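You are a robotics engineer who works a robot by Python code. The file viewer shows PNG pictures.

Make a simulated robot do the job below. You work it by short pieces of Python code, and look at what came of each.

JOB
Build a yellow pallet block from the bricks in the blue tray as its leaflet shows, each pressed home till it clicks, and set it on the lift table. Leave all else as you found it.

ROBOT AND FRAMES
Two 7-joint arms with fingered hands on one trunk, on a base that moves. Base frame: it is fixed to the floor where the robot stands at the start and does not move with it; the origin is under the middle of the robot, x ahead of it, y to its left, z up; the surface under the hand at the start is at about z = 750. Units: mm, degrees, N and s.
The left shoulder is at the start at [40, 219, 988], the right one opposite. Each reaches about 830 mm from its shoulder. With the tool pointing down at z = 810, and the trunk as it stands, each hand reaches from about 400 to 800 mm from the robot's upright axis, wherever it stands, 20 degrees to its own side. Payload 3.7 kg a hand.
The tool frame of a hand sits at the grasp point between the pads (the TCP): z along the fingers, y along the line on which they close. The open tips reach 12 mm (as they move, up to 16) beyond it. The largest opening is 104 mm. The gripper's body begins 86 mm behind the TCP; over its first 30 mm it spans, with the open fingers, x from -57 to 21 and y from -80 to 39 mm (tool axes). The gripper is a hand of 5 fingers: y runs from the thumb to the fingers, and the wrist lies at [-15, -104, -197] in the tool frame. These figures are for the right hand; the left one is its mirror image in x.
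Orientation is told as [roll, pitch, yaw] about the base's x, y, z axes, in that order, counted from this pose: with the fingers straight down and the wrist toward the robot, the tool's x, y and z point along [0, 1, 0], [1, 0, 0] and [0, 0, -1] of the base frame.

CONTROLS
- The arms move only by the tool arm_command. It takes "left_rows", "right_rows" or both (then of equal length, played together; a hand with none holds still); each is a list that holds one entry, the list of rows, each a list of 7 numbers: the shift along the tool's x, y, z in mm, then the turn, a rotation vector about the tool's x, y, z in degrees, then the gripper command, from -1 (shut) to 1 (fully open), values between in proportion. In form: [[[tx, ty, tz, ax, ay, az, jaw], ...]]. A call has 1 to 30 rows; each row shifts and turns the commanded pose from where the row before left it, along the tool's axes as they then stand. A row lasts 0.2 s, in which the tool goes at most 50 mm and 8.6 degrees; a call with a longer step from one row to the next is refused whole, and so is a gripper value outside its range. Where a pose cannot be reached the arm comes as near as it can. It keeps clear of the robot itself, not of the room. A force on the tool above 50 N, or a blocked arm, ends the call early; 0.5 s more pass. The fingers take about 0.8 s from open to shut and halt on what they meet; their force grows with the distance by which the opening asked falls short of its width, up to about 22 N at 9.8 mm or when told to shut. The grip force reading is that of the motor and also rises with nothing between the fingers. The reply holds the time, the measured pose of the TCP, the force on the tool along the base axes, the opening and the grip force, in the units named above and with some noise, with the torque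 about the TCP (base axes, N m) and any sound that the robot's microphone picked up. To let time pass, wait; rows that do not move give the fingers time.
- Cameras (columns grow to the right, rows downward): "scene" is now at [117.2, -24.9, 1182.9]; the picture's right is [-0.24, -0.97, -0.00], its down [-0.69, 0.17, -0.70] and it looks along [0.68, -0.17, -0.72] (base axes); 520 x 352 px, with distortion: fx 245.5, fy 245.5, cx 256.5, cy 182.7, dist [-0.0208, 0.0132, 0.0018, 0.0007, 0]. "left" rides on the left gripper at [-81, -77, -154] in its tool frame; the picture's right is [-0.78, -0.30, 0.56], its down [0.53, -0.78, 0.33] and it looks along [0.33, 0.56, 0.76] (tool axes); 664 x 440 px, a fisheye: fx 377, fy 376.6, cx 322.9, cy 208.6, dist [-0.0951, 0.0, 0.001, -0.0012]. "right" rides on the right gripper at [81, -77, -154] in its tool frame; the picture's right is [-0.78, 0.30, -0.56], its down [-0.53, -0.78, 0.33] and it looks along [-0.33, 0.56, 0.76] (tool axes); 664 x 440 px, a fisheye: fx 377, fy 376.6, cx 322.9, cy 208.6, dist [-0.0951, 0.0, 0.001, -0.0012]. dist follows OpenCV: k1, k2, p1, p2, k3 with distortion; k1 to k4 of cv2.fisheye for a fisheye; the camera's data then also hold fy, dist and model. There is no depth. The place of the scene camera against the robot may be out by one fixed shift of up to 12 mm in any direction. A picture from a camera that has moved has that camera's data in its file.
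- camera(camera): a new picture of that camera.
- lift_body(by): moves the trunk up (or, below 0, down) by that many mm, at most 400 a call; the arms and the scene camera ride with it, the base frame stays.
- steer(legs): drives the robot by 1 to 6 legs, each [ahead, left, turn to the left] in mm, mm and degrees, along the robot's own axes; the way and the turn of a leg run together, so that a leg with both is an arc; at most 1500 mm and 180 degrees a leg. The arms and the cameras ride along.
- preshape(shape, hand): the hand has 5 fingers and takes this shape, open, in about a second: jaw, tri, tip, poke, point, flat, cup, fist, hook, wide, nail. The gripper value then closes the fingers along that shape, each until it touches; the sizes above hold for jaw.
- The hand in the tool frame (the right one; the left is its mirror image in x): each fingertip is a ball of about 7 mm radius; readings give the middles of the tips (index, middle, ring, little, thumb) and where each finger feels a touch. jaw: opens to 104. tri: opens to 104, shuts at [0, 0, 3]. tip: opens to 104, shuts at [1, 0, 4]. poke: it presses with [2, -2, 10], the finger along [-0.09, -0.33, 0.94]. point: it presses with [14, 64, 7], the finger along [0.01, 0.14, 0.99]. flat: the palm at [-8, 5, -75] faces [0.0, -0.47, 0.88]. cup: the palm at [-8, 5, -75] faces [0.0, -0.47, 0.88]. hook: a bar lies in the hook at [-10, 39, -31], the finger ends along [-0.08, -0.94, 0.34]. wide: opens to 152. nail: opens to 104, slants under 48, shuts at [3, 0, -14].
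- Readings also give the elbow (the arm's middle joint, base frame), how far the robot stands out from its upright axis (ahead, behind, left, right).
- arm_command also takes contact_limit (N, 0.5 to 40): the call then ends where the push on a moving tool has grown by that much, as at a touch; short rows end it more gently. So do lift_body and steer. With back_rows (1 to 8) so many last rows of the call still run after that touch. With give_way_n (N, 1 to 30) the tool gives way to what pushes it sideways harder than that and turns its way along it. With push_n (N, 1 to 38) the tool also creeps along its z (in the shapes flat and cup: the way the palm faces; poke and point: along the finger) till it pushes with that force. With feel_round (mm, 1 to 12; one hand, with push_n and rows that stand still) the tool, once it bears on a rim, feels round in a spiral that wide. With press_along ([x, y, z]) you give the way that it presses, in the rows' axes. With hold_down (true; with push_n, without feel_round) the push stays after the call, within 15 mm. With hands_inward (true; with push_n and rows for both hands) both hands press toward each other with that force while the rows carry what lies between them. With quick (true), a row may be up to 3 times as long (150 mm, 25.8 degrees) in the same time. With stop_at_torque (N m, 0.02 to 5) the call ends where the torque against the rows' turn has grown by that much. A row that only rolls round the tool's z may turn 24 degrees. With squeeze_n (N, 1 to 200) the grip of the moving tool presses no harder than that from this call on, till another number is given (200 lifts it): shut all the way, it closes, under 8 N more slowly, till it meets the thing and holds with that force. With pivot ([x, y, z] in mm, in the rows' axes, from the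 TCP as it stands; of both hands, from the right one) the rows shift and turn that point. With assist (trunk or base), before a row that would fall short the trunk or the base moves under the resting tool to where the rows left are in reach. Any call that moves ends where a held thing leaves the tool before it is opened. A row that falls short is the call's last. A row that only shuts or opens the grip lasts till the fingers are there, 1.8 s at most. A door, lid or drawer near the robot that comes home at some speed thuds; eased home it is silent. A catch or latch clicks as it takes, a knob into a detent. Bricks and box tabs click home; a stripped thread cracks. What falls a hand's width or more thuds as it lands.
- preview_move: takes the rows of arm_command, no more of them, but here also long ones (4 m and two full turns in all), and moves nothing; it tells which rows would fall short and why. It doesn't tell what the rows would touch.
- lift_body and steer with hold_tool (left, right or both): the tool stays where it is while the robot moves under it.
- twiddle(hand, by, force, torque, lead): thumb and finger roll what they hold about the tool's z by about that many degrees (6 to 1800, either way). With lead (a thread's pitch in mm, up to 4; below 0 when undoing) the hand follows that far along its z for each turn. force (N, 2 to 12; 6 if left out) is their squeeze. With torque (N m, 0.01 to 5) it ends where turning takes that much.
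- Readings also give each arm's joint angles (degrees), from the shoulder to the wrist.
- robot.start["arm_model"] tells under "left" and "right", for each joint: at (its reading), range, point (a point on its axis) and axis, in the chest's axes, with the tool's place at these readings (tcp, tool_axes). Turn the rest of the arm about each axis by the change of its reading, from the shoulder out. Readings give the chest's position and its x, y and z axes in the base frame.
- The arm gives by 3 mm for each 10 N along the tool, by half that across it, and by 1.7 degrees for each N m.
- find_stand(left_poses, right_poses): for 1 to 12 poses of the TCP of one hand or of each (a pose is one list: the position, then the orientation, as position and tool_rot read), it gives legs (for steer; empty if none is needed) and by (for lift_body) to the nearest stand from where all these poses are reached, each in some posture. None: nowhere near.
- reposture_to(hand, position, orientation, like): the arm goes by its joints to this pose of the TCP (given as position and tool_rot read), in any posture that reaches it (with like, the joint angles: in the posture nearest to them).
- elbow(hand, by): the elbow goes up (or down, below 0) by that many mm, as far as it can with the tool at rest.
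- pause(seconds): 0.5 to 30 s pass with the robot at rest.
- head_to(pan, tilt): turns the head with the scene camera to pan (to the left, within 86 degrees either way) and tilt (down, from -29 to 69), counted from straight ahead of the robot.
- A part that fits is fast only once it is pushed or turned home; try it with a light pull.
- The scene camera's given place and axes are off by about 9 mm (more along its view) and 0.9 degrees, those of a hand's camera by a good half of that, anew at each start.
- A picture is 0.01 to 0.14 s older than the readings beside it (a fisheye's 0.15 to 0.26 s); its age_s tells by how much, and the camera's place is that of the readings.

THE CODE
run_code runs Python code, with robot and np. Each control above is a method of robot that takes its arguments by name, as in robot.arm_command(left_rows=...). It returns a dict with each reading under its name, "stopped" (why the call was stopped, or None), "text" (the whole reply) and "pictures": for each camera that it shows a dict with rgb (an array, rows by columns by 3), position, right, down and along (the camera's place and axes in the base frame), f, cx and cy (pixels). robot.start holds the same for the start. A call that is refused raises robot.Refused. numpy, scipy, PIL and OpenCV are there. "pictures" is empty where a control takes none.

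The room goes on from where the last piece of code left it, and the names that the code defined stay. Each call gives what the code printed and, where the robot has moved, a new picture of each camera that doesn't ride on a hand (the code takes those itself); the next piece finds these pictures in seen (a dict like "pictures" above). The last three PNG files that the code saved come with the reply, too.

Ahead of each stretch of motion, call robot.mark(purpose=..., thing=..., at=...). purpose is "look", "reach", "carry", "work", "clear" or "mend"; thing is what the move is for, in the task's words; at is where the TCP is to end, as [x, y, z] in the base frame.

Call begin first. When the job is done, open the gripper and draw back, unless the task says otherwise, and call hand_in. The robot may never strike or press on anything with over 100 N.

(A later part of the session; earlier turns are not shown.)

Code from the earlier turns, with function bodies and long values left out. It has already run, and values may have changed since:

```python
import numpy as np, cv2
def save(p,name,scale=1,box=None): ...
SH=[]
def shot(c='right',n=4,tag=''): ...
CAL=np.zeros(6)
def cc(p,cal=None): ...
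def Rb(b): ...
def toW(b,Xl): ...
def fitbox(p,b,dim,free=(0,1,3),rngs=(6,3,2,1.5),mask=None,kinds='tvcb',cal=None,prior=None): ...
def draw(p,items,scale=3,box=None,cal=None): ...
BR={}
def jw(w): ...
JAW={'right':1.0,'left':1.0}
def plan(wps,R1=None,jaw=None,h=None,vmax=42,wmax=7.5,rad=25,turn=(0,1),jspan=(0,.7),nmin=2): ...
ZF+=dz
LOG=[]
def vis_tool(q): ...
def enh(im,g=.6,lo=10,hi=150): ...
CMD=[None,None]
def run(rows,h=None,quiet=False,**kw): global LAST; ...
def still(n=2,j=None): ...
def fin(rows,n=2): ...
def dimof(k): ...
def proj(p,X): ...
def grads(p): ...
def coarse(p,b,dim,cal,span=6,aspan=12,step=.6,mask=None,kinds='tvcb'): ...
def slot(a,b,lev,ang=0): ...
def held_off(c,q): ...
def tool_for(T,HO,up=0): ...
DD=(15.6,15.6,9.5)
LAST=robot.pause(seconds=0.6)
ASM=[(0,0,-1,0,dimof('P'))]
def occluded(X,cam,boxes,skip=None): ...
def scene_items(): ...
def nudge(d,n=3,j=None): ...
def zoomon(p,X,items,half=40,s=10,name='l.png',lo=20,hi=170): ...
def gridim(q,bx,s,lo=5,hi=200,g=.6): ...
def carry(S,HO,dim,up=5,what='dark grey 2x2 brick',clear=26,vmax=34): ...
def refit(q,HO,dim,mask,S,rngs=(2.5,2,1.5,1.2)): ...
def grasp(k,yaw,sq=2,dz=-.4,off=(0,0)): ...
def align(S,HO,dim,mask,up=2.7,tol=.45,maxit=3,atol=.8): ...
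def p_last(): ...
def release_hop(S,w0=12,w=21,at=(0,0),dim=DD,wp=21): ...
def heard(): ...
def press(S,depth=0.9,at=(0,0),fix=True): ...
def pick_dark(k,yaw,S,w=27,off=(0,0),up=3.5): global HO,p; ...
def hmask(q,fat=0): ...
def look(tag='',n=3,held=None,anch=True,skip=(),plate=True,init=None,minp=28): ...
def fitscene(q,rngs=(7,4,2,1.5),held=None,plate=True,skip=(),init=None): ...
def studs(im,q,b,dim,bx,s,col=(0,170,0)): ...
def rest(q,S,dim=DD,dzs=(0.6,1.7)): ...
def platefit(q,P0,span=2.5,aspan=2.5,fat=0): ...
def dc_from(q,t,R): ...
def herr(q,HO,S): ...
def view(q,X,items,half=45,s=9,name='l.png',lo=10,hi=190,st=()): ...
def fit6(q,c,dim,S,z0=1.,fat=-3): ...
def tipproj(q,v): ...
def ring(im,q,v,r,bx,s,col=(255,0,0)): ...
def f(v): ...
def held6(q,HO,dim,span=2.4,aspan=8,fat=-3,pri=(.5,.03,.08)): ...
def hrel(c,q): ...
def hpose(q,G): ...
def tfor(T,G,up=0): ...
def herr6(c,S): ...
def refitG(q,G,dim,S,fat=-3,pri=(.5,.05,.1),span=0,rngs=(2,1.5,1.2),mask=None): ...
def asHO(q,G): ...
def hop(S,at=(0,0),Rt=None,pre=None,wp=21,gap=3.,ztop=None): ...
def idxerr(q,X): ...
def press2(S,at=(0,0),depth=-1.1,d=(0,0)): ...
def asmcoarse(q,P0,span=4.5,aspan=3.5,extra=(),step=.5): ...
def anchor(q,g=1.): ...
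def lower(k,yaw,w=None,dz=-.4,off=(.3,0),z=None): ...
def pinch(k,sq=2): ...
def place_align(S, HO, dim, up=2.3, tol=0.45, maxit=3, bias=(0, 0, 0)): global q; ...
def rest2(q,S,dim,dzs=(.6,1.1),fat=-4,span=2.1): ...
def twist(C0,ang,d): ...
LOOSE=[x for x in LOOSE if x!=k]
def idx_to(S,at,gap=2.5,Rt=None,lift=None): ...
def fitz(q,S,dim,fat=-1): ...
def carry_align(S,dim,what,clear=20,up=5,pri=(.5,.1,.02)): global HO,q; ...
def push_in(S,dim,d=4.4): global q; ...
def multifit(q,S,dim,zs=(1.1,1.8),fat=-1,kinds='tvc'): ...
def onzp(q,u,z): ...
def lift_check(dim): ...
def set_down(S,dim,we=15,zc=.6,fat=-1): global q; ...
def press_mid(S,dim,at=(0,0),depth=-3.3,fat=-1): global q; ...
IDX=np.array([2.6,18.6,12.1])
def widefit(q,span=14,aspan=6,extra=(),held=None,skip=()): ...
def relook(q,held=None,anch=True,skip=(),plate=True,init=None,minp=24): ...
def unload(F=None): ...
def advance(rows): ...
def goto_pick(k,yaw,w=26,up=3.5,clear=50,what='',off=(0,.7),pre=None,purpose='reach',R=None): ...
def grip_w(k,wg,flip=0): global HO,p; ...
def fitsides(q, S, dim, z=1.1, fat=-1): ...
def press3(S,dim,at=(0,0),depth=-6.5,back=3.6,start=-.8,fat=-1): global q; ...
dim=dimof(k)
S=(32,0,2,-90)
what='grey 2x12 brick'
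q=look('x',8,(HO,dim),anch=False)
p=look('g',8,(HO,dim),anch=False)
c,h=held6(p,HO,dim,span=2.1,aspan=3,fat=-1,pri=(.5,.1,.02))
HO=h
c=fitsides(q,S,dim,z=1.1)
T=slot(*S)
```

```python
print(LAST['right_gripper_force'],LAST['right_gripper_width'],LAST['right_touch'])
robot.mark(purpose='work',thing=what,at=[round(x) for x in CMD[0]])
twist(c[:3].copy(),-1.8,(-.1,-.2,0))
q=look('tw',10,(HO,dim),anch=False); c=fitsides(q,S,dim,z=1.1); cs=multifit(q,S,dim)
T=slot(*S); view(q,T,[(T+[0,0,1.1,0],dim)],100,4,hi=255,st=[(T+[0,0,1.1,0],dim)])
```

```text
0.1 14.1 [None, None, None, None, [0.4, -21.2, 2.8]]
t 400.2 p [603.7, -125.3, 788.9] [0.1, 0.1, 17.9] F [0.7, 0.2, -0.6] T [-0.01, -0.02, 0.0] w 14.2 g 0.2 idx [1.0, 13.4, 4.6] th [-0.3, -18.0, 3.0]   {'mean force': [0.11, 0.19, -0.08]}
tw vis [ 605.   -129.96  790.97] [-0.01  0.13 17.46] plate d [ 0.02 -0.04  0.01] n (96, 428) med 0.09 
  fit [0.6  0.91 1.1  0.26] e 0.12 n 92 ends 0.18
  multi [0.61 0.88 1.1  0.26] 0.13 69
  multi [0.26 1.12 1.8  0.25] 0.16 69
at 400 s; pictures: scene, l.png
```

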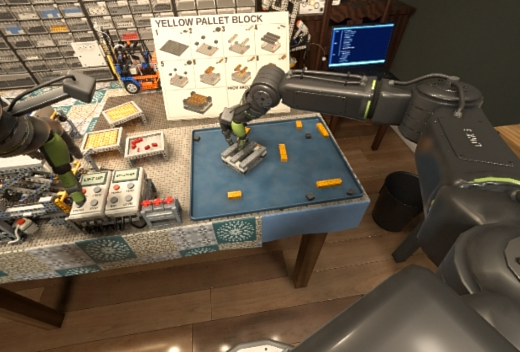

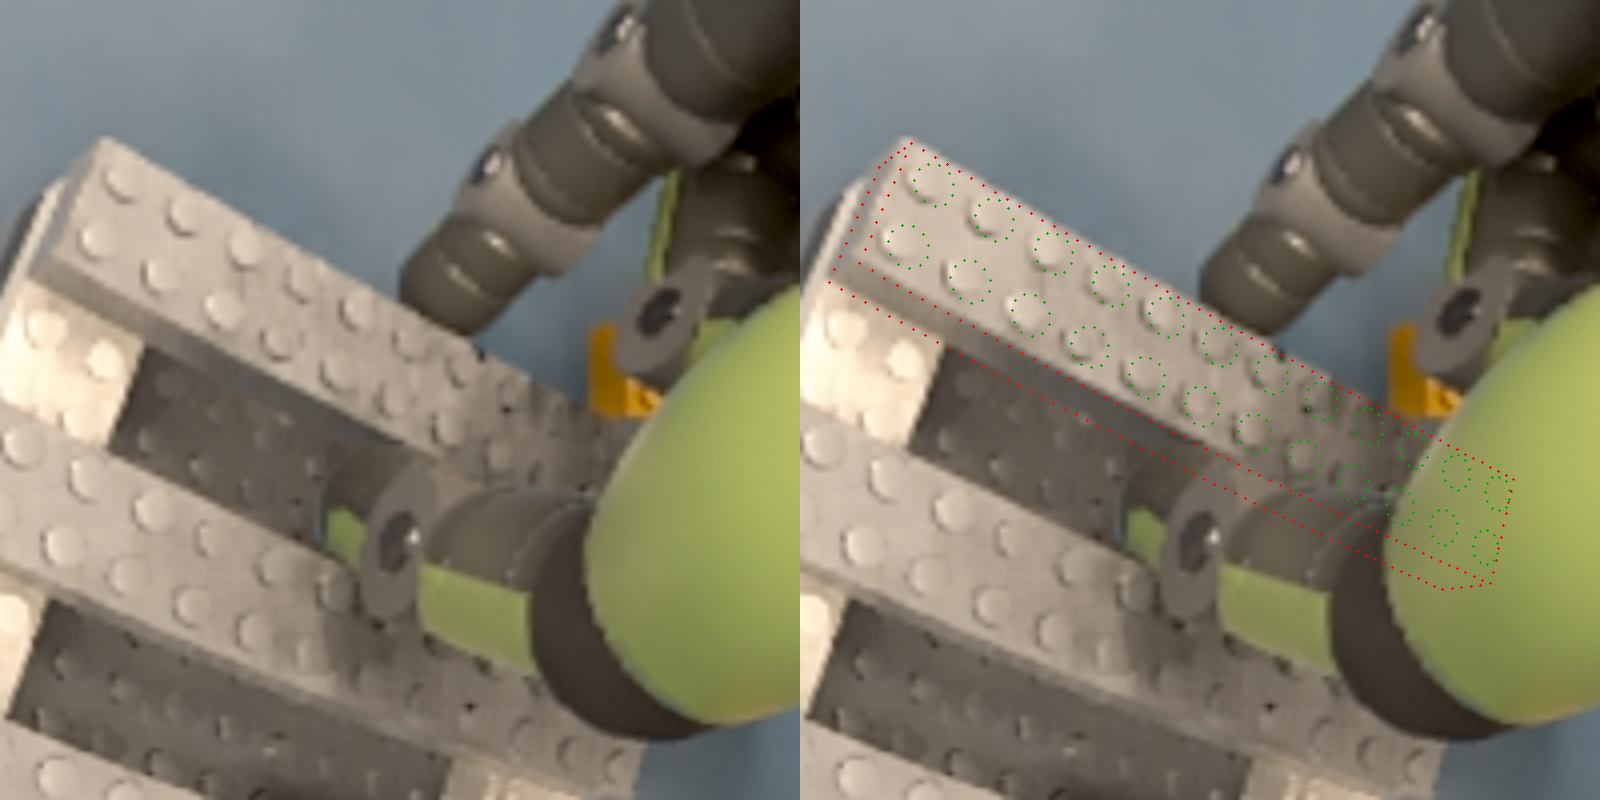

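```python
print(Rb(BR['P']).T@(CMD[0]-q['vt']))
run(nudge(Rb(BR['P'])@[-.4,-1.0,0],4))
q=look('n',10,(HO,dim),anch=False); c=fitsides(q,S,dim,z=1.1); cs=multifit(q,S,dim)
T=slot(*S); view(q,T,[(T+[0,0,1.1,0],dim)],100,4,hi=255,st=[(T+[0,0,1.1,0],dim)])
```

```text
[-0.25275401 -0.51415487 -0.33132826]
t 401.3 p [603.2, -125.9, 788.7] [0.1, 0.1, 17.9] F [0.3, 0.5, 0.0] T [0.0, 0.0, 0.03] w 14.2 g 0.0 idx [1.0, 13.4, 4.6] th [-0.3, -18.0, 3.0]   {'mean force': [-0.04, 0.2, 0.16], 'touch': [None, None, None, None, [-0.7, -22.1, 2.7]]}
n vis [ 605.05 -131.37  790.36] [-0.02  0.16 17.46] plate d [-0.37 -0.4  -0.09] n (94, 434) med 0.10 
  fit [ 0.35 -0.3   1.1  -0.06] e 0.11 n 87 ends -0.04
  multi [ 0.35 -0.04  1.1  -0.06] 0.1 67
  multi [ 0.    0.16  1.8  -0.07] 0.16 66
at 401 s; pictures: scene, l.png
```

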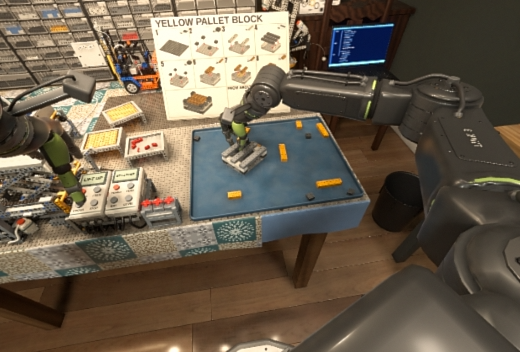

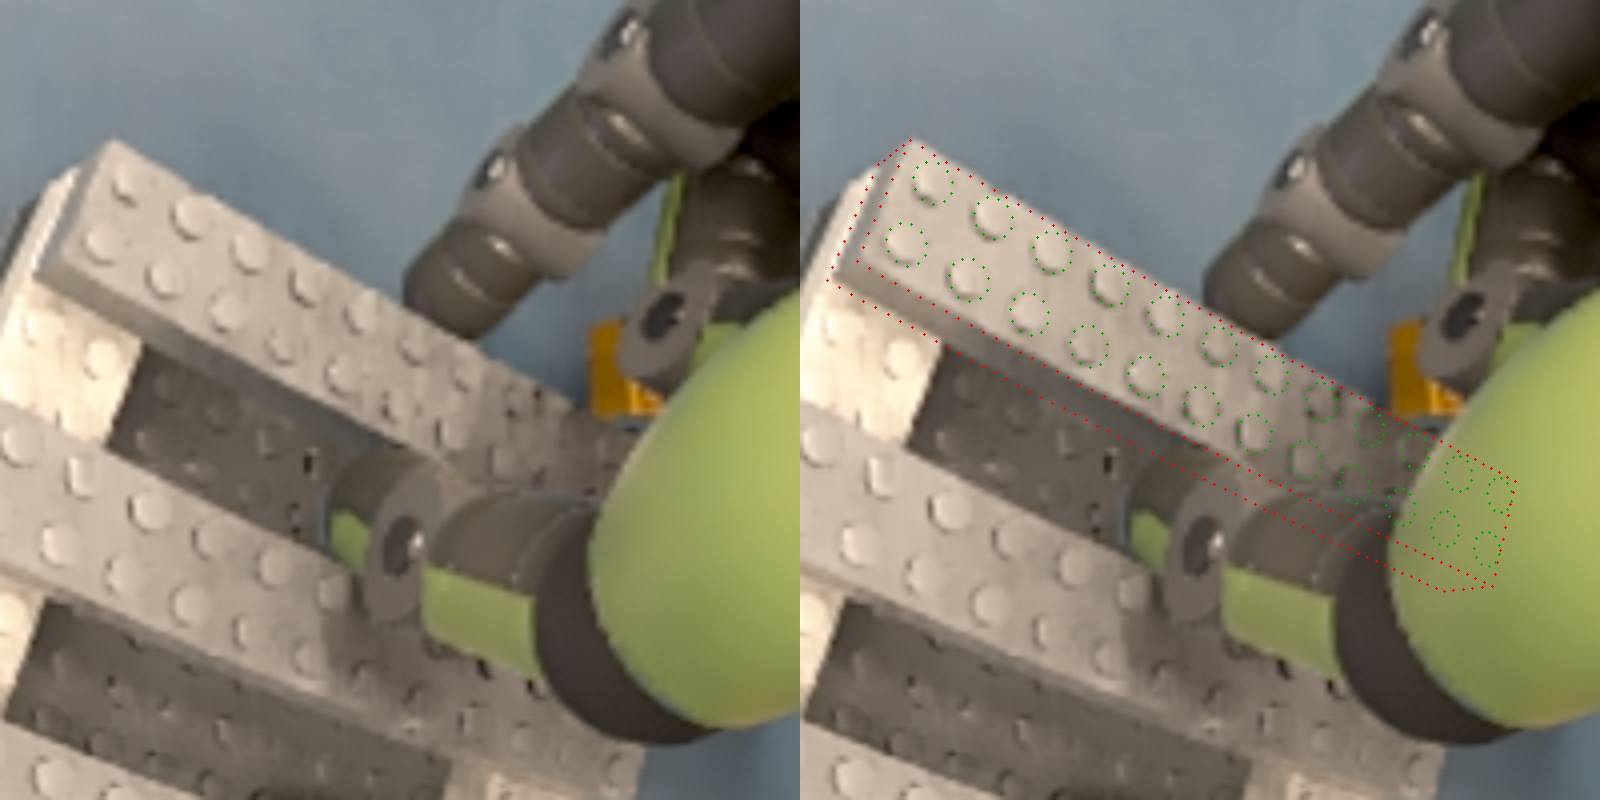

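```python
def hop(S,at=(0,0),Rt=None,pre=None,wp=21,gap=3.,ztop=None):
    T=slot(*S); Rt=CMD[1] if Rt is None else Rt
    X=toW(T,np.array([at[0],at[1],9.6+1.7+gap])); tp=X-Rt@IDX
    sv=[CMD[0].copy(),CMD[1].copy(),JAW['right']]; rows=[]
    for e in pre or []:
        up,w=e[:2]; d=np.array([0,0,up])+(e[2]*CMD[1][:,1]*[1,1,0] if len(e)>2 else 0)
        rows.append(nudge(d,0,jw(w))[0]); CMD[0]=CMD[0]+d; JAW['right']=jw(w)
    c0=CMD[0].copy(); zt=ztop or tp[2]+3
    rows+=plan([[c0[0],c0[1],zt],[tp[0],tp[1],zt],tp],Rt,jaw=jw(wp),vmax=11,rad=3.5,jspan=(.35,.8),turn=(.3,.9))
    CMD[0],CMD[1]=sv[:2]
    run(fin(rows,4)); return look('hop',12)
IDX21=np.array([2.6,18.6,12.1]); IDX=IDX21+[0,4.5,.1]
robot.mark(purpose='work',thing=what,at=[round(x) for x in toW(slot(*S),np.array([0,0,9.6]))-CMD[1]@IDX])
q=hop(S,pre=[(.5,17.6,1.0),(.8,17.6,.3)],wp=30)
print(q['ft'][[0,4]])
c=fitsides(q,S,dim,z=1.1); cs=multifit(q,S,dim)
X=toW(slot(*S),np.array([0,0,9.6])); print(idxerr(q,X).round(2))
T=slot(*S); view(q,T,[(T+[0,0,1.1,0],dim)]+scene_items(),100,4,hi=255,st=[(T+[0,0,1.1,0],dim)])
```

```text
t 403.8 p [580.5, -135.6, 799.8] [0.1, 0.1, 17.9] F [0.8, 0.2, -0.2] T [0.02, 0.0, -0.03] w 29.0 g 0.2 idx [-0.2, 22.1, 3.7] th [0.0, -23.0, 3.1]   {'mean force': [-0.06, -0.17, 0.07]}
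hop vis [ 582.09 -138.63  803.51] [ 0.06  0.19 17.5 ] plate d [-1.01 -0.12  0.05] n (145, 558) med 0.12   vis-cmd [ 0.8   0.83 -1.  ] [0.18 0.26 0.15]
[[ -0.2  22.1   3.7]
 [  0.  -23.    3.1]]
  fit [ 0.41 -0.12  1.1  -0.02] e 0.16 n 122 ends -0.02
  multi [ 0.39 -0.02  1.1  -0.02] 0.14 82
  multi [-0.01  0.14  1.8  -0.01] 0.19 81
[1.98 0.38 3.63]
at 404 s; pictures: scene, l.png
```

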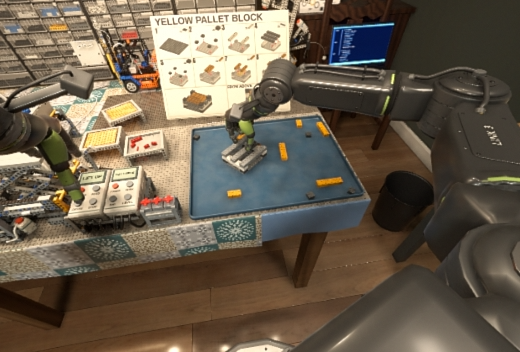

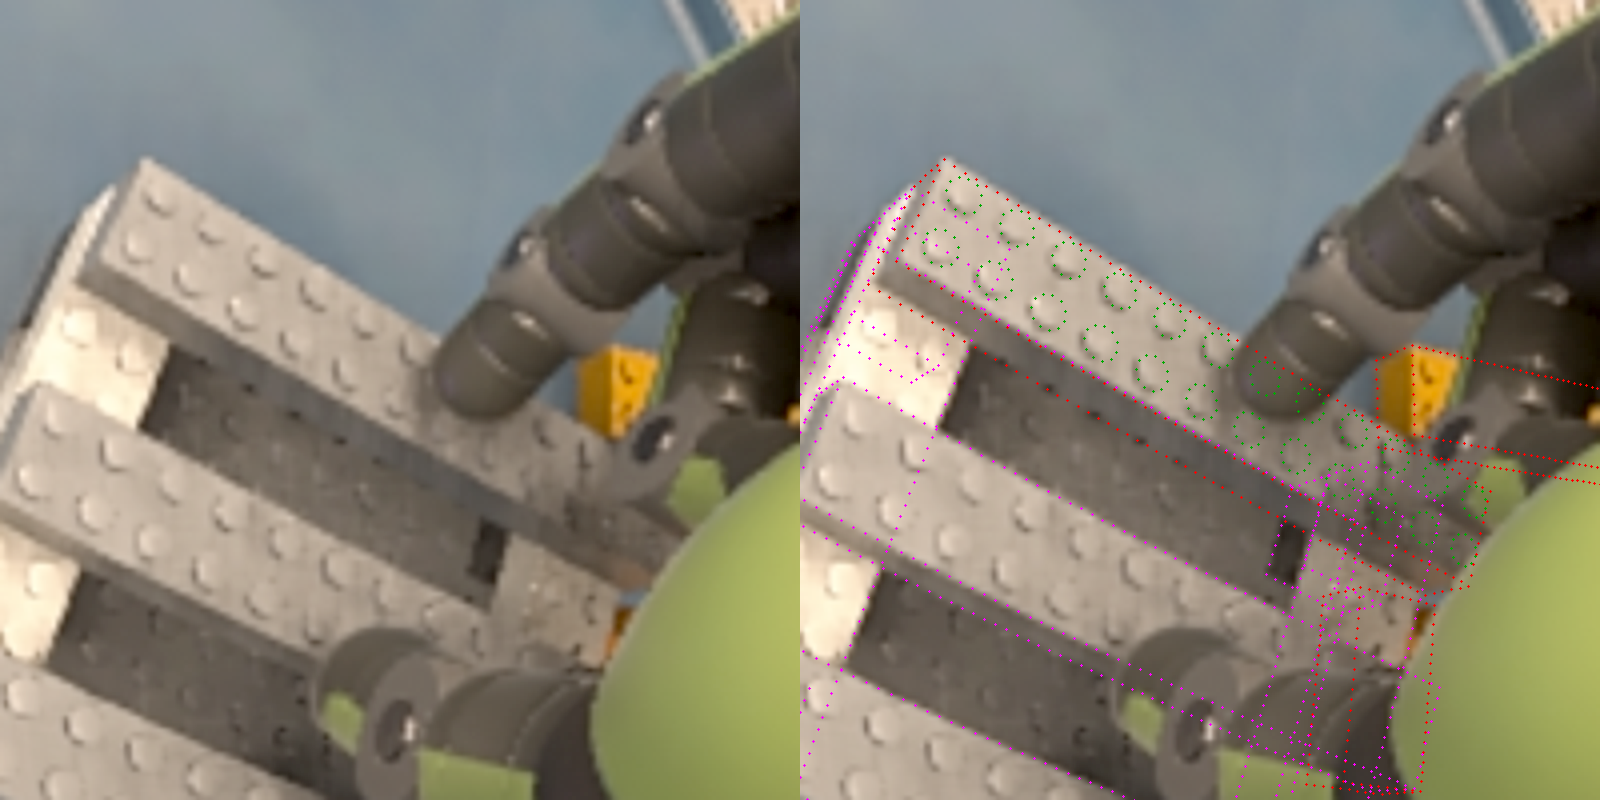

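```python
IDX=np.array([2.0,23.1,11.8])
ok=press3(S,dim,depth=-6.5,back=2.2,start=-.6)
```

```text
t 406.3 p [578.9, -132.3, 797.3] [0.2, -2.2, 17.8] F [-1.9, -1.4, 24.0] T [0.2, -0.46, -0.02] w 29.9 g 0.1 idx [0.4, 20.1, 3.3] th [0.0, -23.0, 3.1]  ['heard: click'] {'mean force': [-0.69, -1.98, 22.96], 'touch': [[3.0, 21.7, 11.8], None, None, None, None]}
click True
pressed vis [ 580.35 -137.87  798.01] [ 0.16 -2.02 17.42] plate d [ 0.04 -0.1   0.02] n (148, 545) med 0.12 
  fitz z 0.11 tilt [0.51 0.1 ] e 0.14 119
at 406 s; pictures: scene, l.png
```

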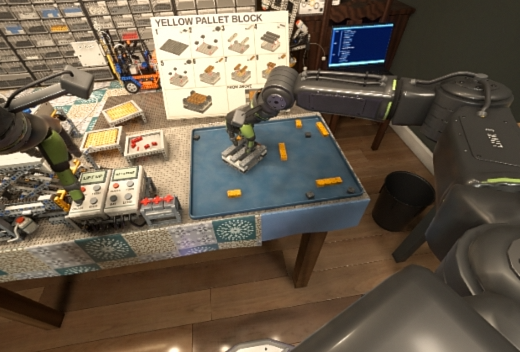

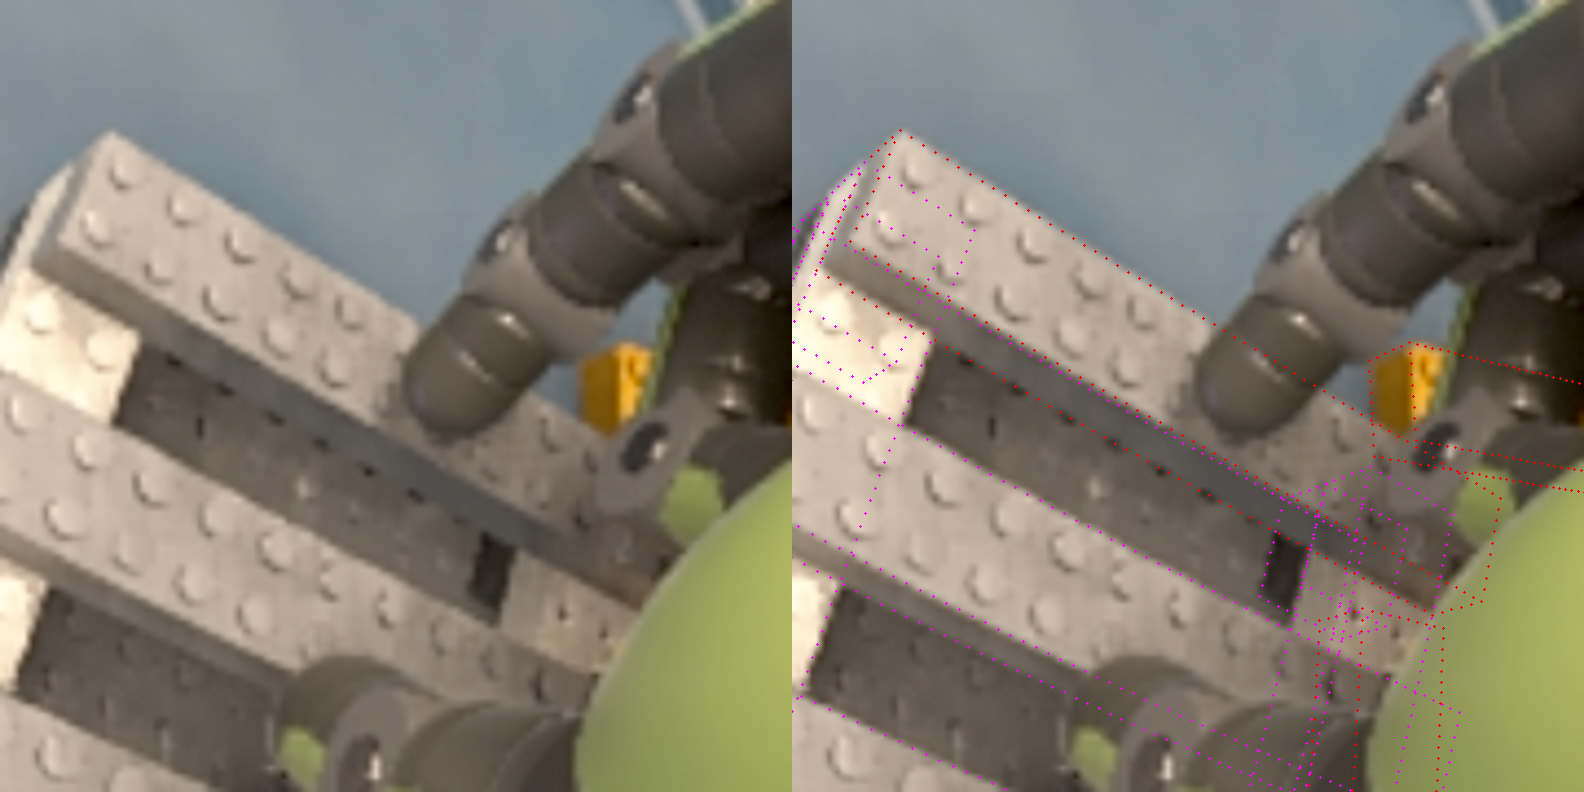

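```python
ASM.append((32,0,2,-90,dimof('G1')))
print(len(LOG), type(LOG))
def gridview(q,C,half=50,s=8,R=40,z=ZF,name='l.png',items=None,hi=255):
    pc=cc(q,CAL+q['dc']); u=proj(pc,np.array([C[0],C[1],z])).round().astype(int); bx=(u[0]-half,u[1]-half,u[0]+half,u[1]+half)
    im=np.ascontiguousarray(enh(draw(q,items or [],s,bx,CAL+q['dc']),.7,10,hi).astype(np.uint8))
    for r in range(10,R+1,10):
        for a in range(0,360,5 if r>10 else 15):
            X=np.array([C[0]+r*np.cos(np.radians(a)),C[1]+r*np.sin(np.radians(a)),z]); v=(proj(pc,X)+.5-np.array(bx[:2]))*s-.5
            cv2.circle(im,(int(v[0]),int(v[1])),2 if a%45==0 else 1,(255,255,0) if a else (255,0,0),-1)
    return im
save(gridview(p,BR['D3'],50,10,items=[(BR['D3'],DD)]),'l.png')
```

```text
9 <class 'list'>
at 406 s; pictures: l.png
```

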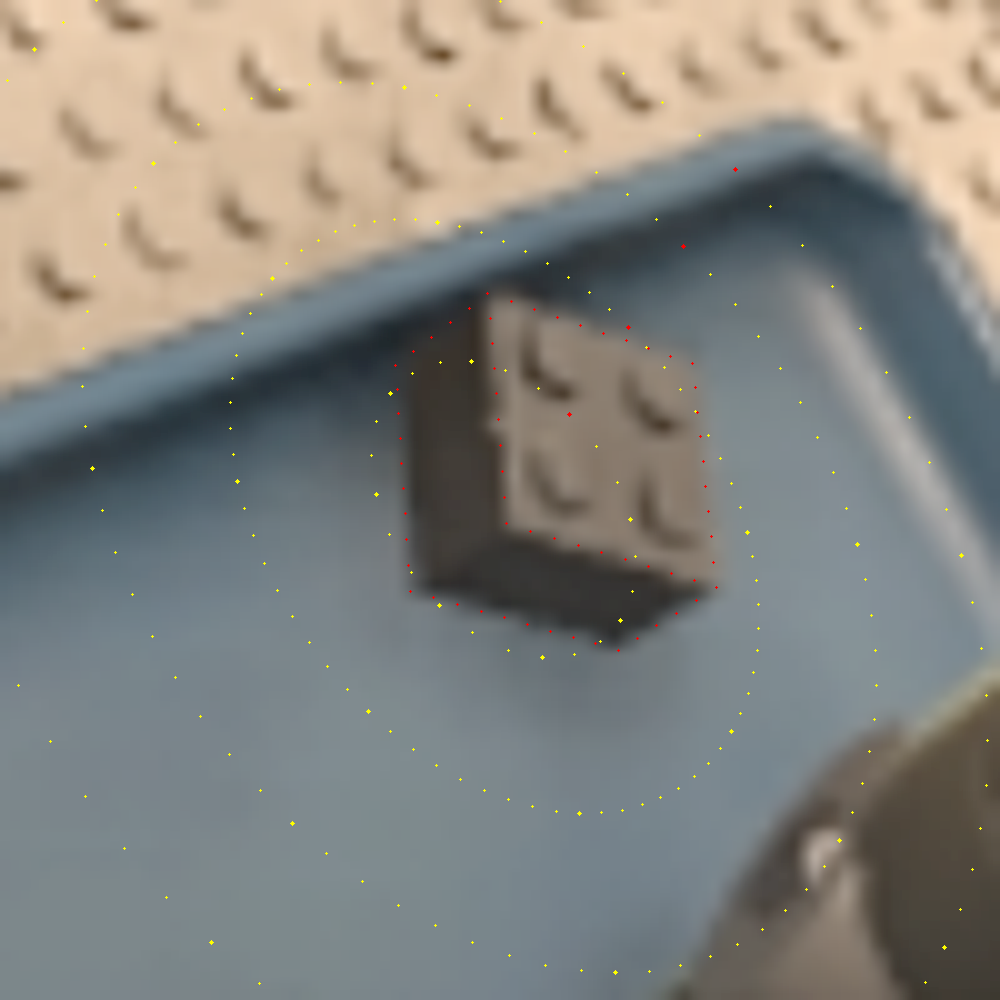

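```python
pc=cc(p,CAL+p['dc']); u=proj(pc,np.array([*BR['D3'][:2],ZF])).round().astype(int); o=np.array([u[0]-50,u[1]-50])
def px(v,s=10): return o+(np.array(v)+.5)/s-.5
n=np.array([np.cos(np.radians(68.7)),np.sin(np.radians(68.7))])
for nm,pts,zs in [('rim top inner',[(100,425),(400,300),(700,182)],(6,8,10)),('rim top outer',[(100,372),(400,255),(700,145)],(6,8,10)),('foot',[(100,500),(330,400),(700,255)],(0,))]:
    for z in zs:
        W=np.array([onzp(p,px(v),ZF+z) for v in pts]); d=W[-1]-W[0]
        print(nm,z,((W[:,:2]-BR['D3'][:2])@n).round(1),round(np.degrees(np.arctan2(d[1],d[0])),1))
print([(i,s_['tag'],s_['tp'].round(0).tolist(),s_['tr'].round(0).tolist()) for i,s_ in enumerate(SH) if i>len(SH)-14])
save(gridview(q,BR['D3'],50,10,items=[(BR['D3'],DD)]),'l.png')
```

```text
rim top inner 6 [12.9 13.2 13.3] -20.9
rim top inner 8 [12.5 12.7 12.9] -20.9
rim top inner 10 [12.  12.3 12.4] -20.9
rim top outer 6 [15.7 15.7 15.6] -21.3
rim top outer 8 [15.2 15.3 15.2] -21.3
rim top outer 10 [14.7 14.8 14.7] -21.3
foot 0 [10.2 10.4  9.9] -21.6
[(171, 'pressed', [508.0, -160.0, 797.0], [0.0, -2.0, 19.0]), (172, 'at G1', [651.0, -80.0, 770.0], [-0.0, 0.0, 11.0]), (173, 'g', [649.0, -79.0, 766.0], [0.0, -0.0, 11.0]), (174, 'x', [649.0, -79.0, 766.0], [0.0, -0.0, 11.0]), (175, 'g', [649.0, -79.0, 766.0], [0.0, -0.0, 11.0]), (176, 'hover', [604.0, -127.0, 796.0], [0.0, -0.0, 17.0]), (177, 'al', [604.0, -127.0, 790.0], [0.0, 0.0, 20.0]), (178, 'al', [603.0, -126.0, 792.0], [0.0, 0.0, 20.0]), (179, 'ease', [604.0, -126.0, 789.0], [0.0, 0.0, 20.0]), (180, 'tw', [604.0, -125.0, 789.0], [0.0, 0.0, 18.0]), (181, 'n', [603.0, -126.0, 789.0], [0.0, 0.0, 18.0]), (182, 'hop', [580.0, -136.0, 800.0], [0.0, 0.0, 18.0]), (183, 'pressed', [579.0, -132.0, 797.0], [0.0, -2.0, 18.0])]
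at 406 s; pictures: l.png
```

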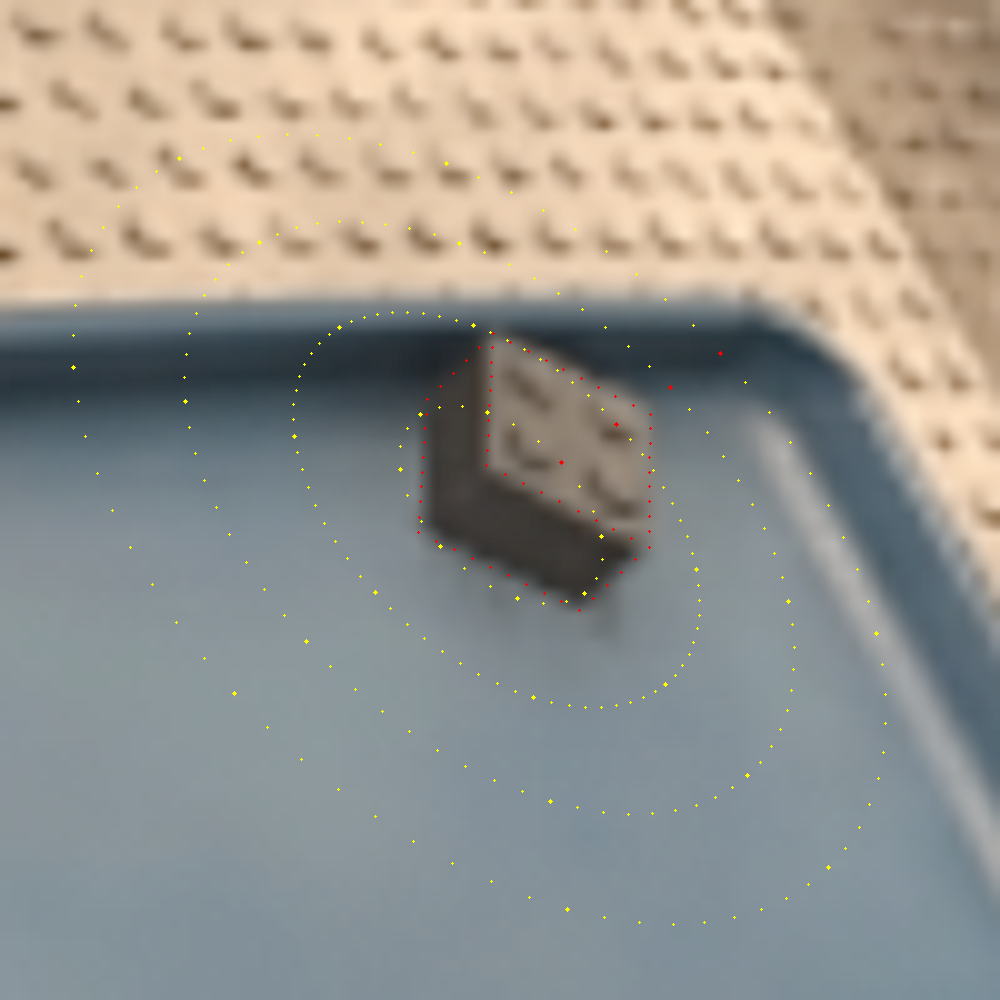

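```python
def unload(F=None,ky=.05):
    F=LAST['right_mean force'][2] if F is None else F
    y=CMD[1][:,1]*[1,1,0]; h=F/2.2
    return [nudge(np.array([0,0,h*f])+y*ky*F*f,0)[0] for f in (.3,.25,.18,.14,.13)]
k='D3'; dim=DD; S=(32,40,3,0); what='dark grey 2x2 brick'
p=goto_pick(k,-41,w=23,up=6,what=what,off=(1.2,-1.6),pre=unload(),clear=55)
view(p,BR[k],[(BR[k],dim)]+scene_items(),60,6.6,hi=255)
t,R=vis_tool(p); print(R.T@(BR[k][:3]-t), p['ft'][[0,4]])
```

```text
[0.17, 0.03, -0.09]
at D3 vis [723.33 -62.83 773.97] [ -0.02   0.04 -40.51] plate d [-0. -0. -0.] n (6, 155) med 0.08 (plate kept)  vis-cmd [-5.57 -1.32  0.27] [0.01 0.04 0.49]
D3 at [725.58 -58.15 755.6   36.82] moved [-2.57  0.73  2.51] score 4.6 err 0.37 n 24
[ 5.02757408 -1.32125411 18.37102088] [[  0.5  18.1   4.2]
 [  0.1 -18.7   3. ]]
at 411 s; pictures: scene, l.png
```

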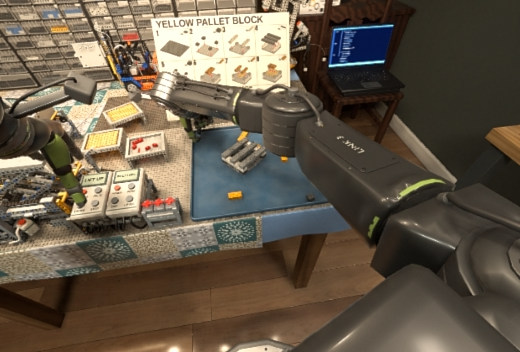

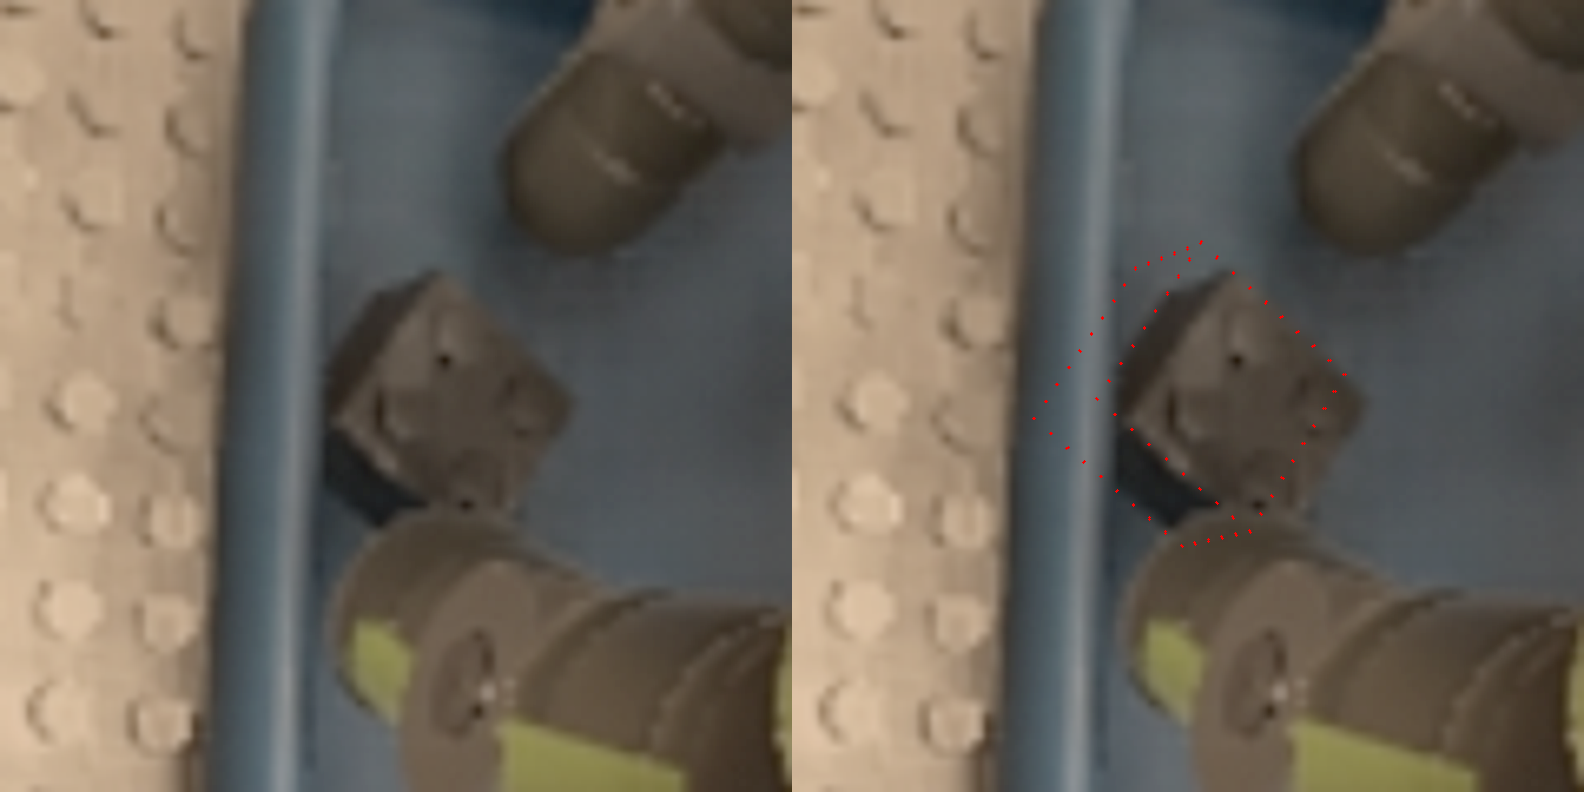

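```python
save(enh(draw(p,scene_items(),2.2,None,CAL+p['dc']),.7,10,255),'l.png')
```

```text
at 411 s; pictures: l.png
```

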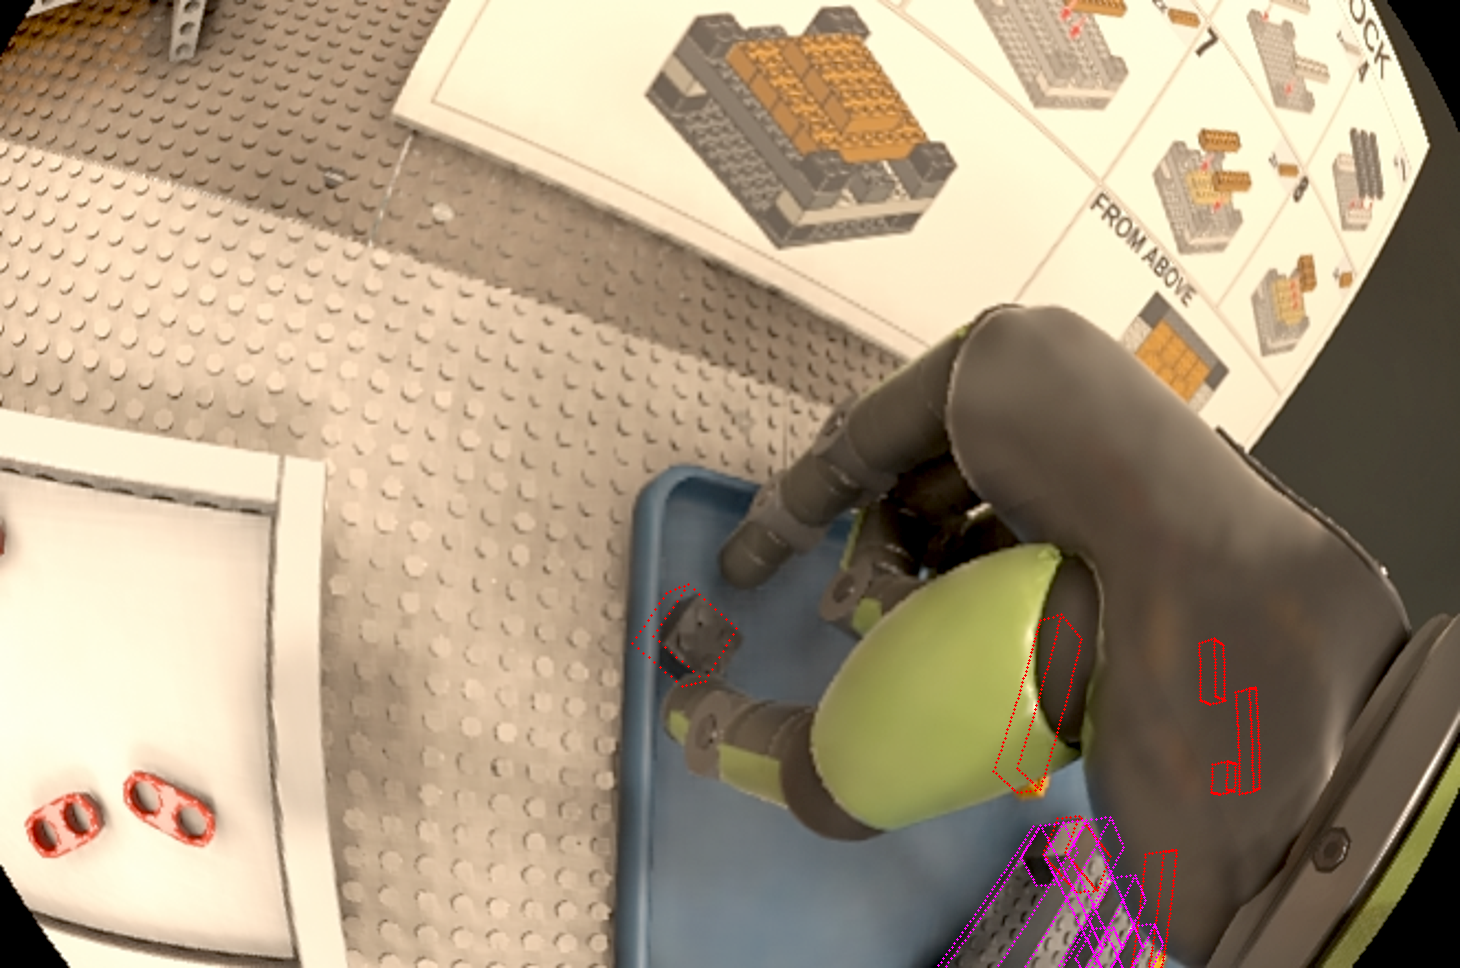

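```python
BR['D3']=np.array([728.14906284,-58.87840164,755.6,34.30289972])
CMD[0]=CMD[0]-.6*np.array([-5.57,-1.32,.27])
p['dc']=dc_from(p,CMD[0],CMD[1])
c,s=coarse(p,BR['D3'],DD,CAL+p['dc'],3,4,.3,hmask(p,-3)); c,e,n=fitbox(p,c,DD,cal=CAL+p['dc'],rngs=(2,1.5,1.2),mask=hmask(p,-3)); print(c,s,e,n,c-BR['D3'])
t,R=vis_tool(p); print('brick in tool',R.T@(c[:3]-t))
view(p,c,[(c,dim)],60,6.6,hi=255)
```

```text
[728.77565096 -58.48740523 755.6         35.52054421] 7.667414792719048 0.14188115330727424 36 [0.62658812 0.39099641 0.         1.21764449]
brick in tool [ 2.22125415 -2.05915836 18.10277398]
at 411 s; pictures: l.png
```

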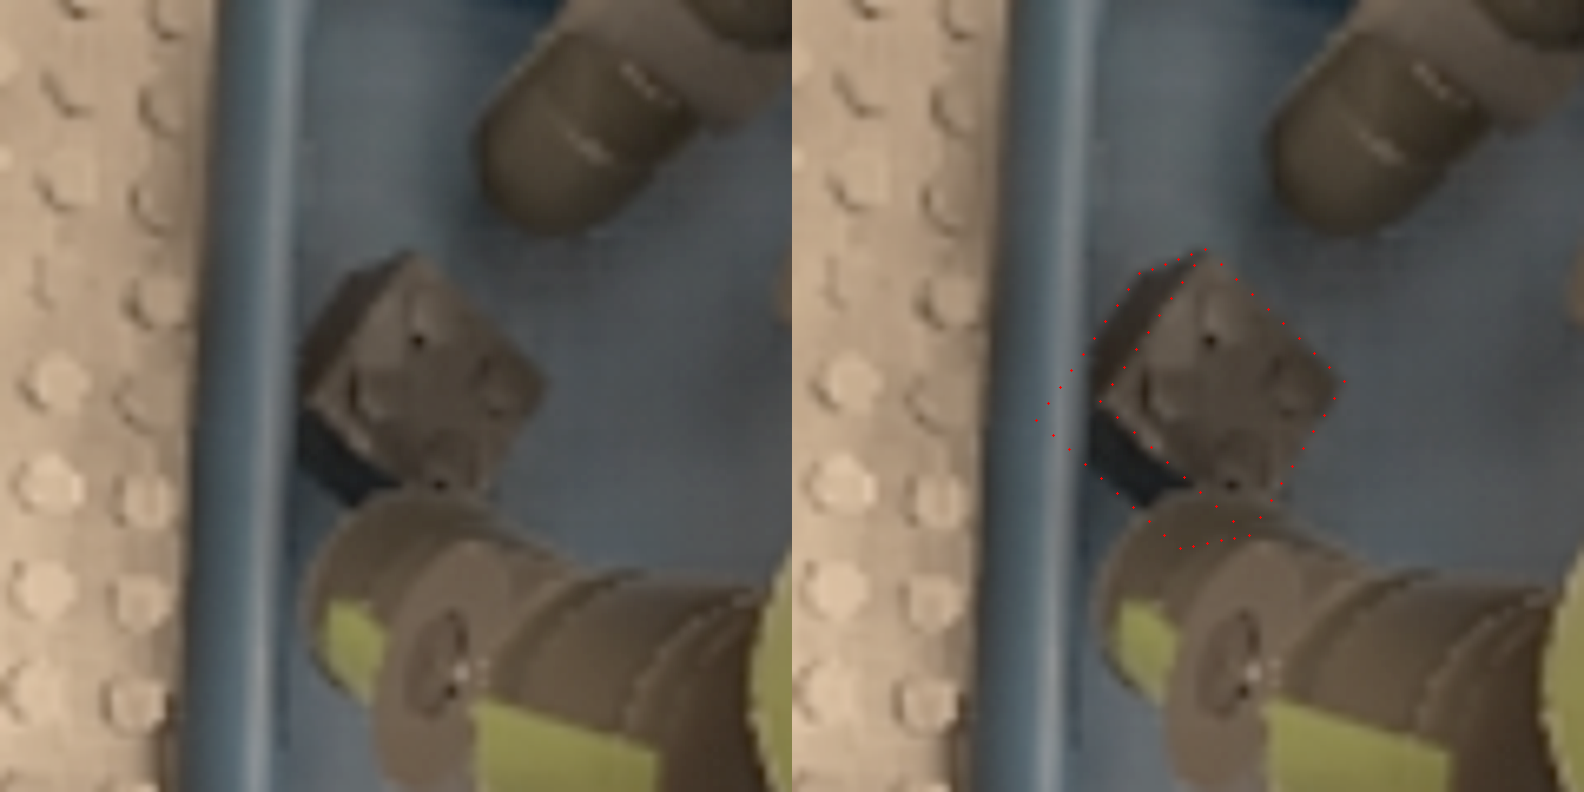

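```python
BR['D3']=c.copy()
Pc,sc=asmcoarse(p,BR['P'],span=16,aspan=6,step=.9); print('block',Pc.round(1),(Pc-BR['P']).round(1),sc); BR['P']=Pc
P=fitscene(p,rngs=(2,1.5,1.3),plate=True,init=p['dc']); print(P.round(2),p['nobs'],p['med'],(vis_tool(p)[0]-CMD[0]).round(2)); BR['P']=P
lower(k,-41,dz=-1.2,off=(1.5,-2.0)); print(LAST['right_mean force'],LAST.get('right_touch'))
q=look('low',8,anch=False); t,R=vis_tool(q); print(R.T@(BR[k][:3]-t))
view(q,BR[k],[(BR[k],dim)],60,6.6,hi=255)
```

```text
block [ 577.4 -137.6  755.6   17.5] [ 6.1  3.3  0.  -1.8] 7.78305397963056
[ 575.66 -139.43  755.6    18.93] (33, 151) 0.09479945122109806 [-0.06  1.1   1.71]
[-1.16, -1.96, 1.52] [[2.4, 19.4, 12.9], None, None, None, [5.0, -22.5, 2.4]]
[wide d [-0.5 -1.   1. ] score 8.4] low vis [729.88 -59.7  768.97] [ -0.05   0.04 -41.5 ] plate d [-0.29  1.08 -0.88] n (40, 133) med 0.09 
[ 0.18458804 -1.62236659 13.37001929]
at 413 s; pictures: scene, l.png
```

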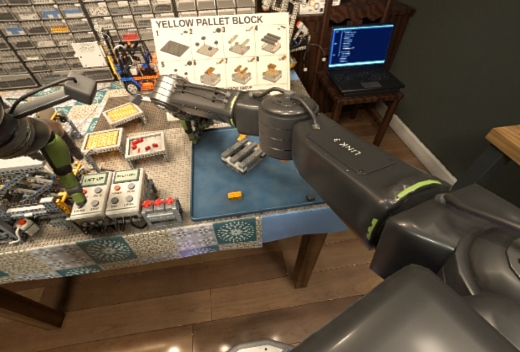

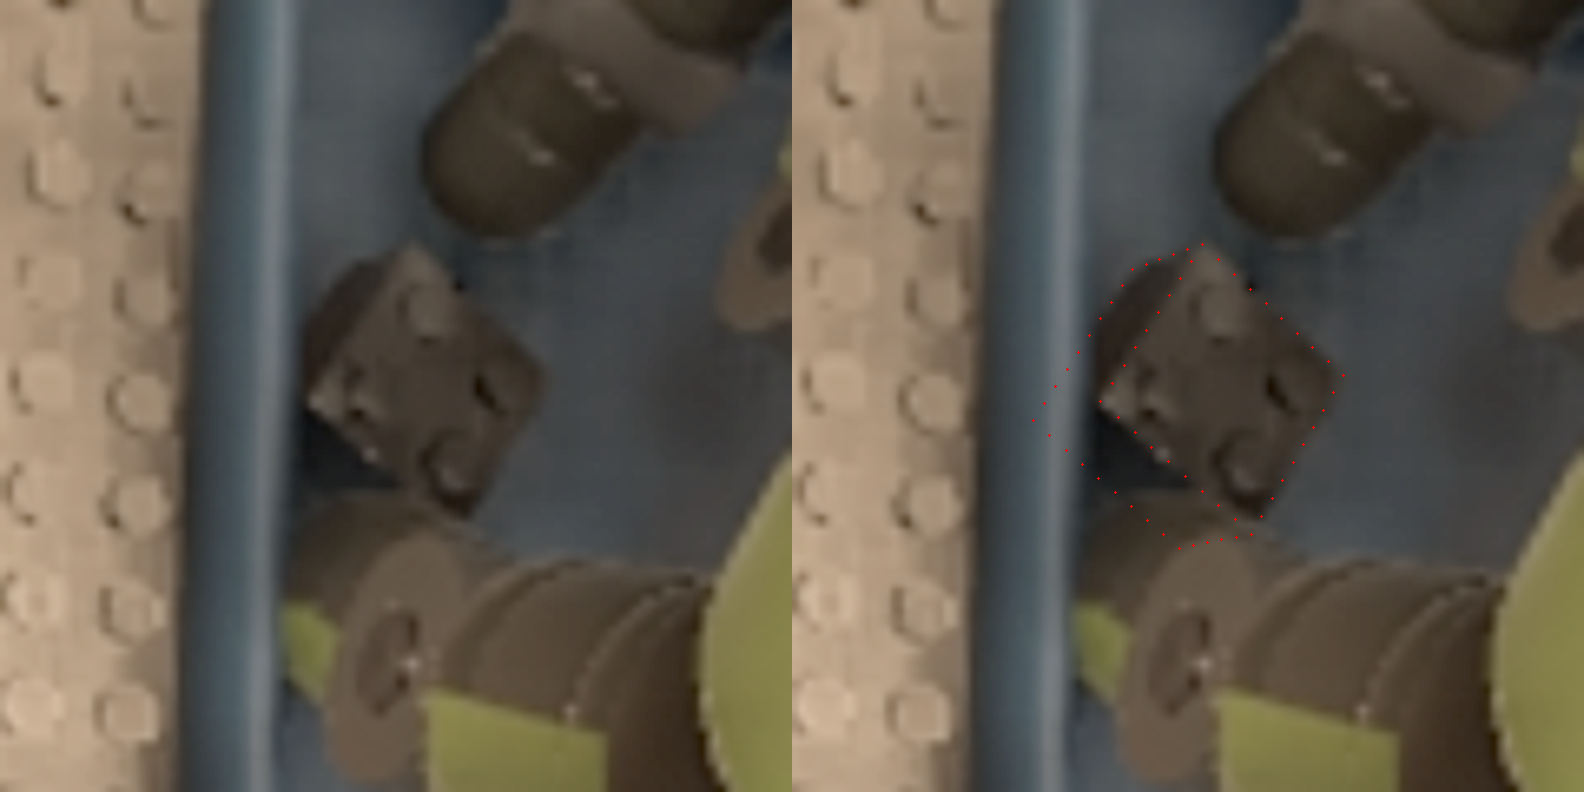

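```python
run(still(6,jw(10.5)),squeeze_n=200); LOOSE.remove(k)
p=shot(n=8,tag='g'); p['ft']=np.array(LAST['right_fingertips']); p['w']=LAST['right_gripper_width']
P=fitscene(p,rngs=(3,2,1.5),plate=False,init=dc_from(p,q['vt']-[0,0,.5],q['vR'])); t,R=vis_tool(p); print(t.round(2),p['nobs'])
c_,s=coarse(p,BR[k],dim,CAL+p['dc'],3,22,.3,hmask(p,-2))
c,e,n=fitbox(p,c_,dim,cal=CAL+p['dc'],rngs=(2,1.5,1.2),mask=hmask(p,-2)); HO=held_off(c,p); print('grip',HO[0].round(2),round(HO[1],1),round(e,2),n,s)
view(p,c,[(c,dim)],60,6.6,hi=255)
```

```text
t 415.1 p [726.9, -55.2, 766.4] [0.0, -0.1, -41.2] F [-0.4, 0.4, 2.4] T [0.01, 0.0, -0.01] w 13.7 g 2.9 idx [0.7, 12.8, 4.1] th [-1.6, -15.3, 3.4]   {'mean force': [-0.8, -0.79, 1.28], 'touch': [[0.9, 9.2, 5.0], None, None, None, [1.1, -10.7, 4.1]]}
[728.42 -60.4  767.3 ] (17, 129)
grip [ 0.1  -0.45 11.7 ] 87.5 0.17 22 5.351491926569829
at 415 s; pictures: scene, l.png
```

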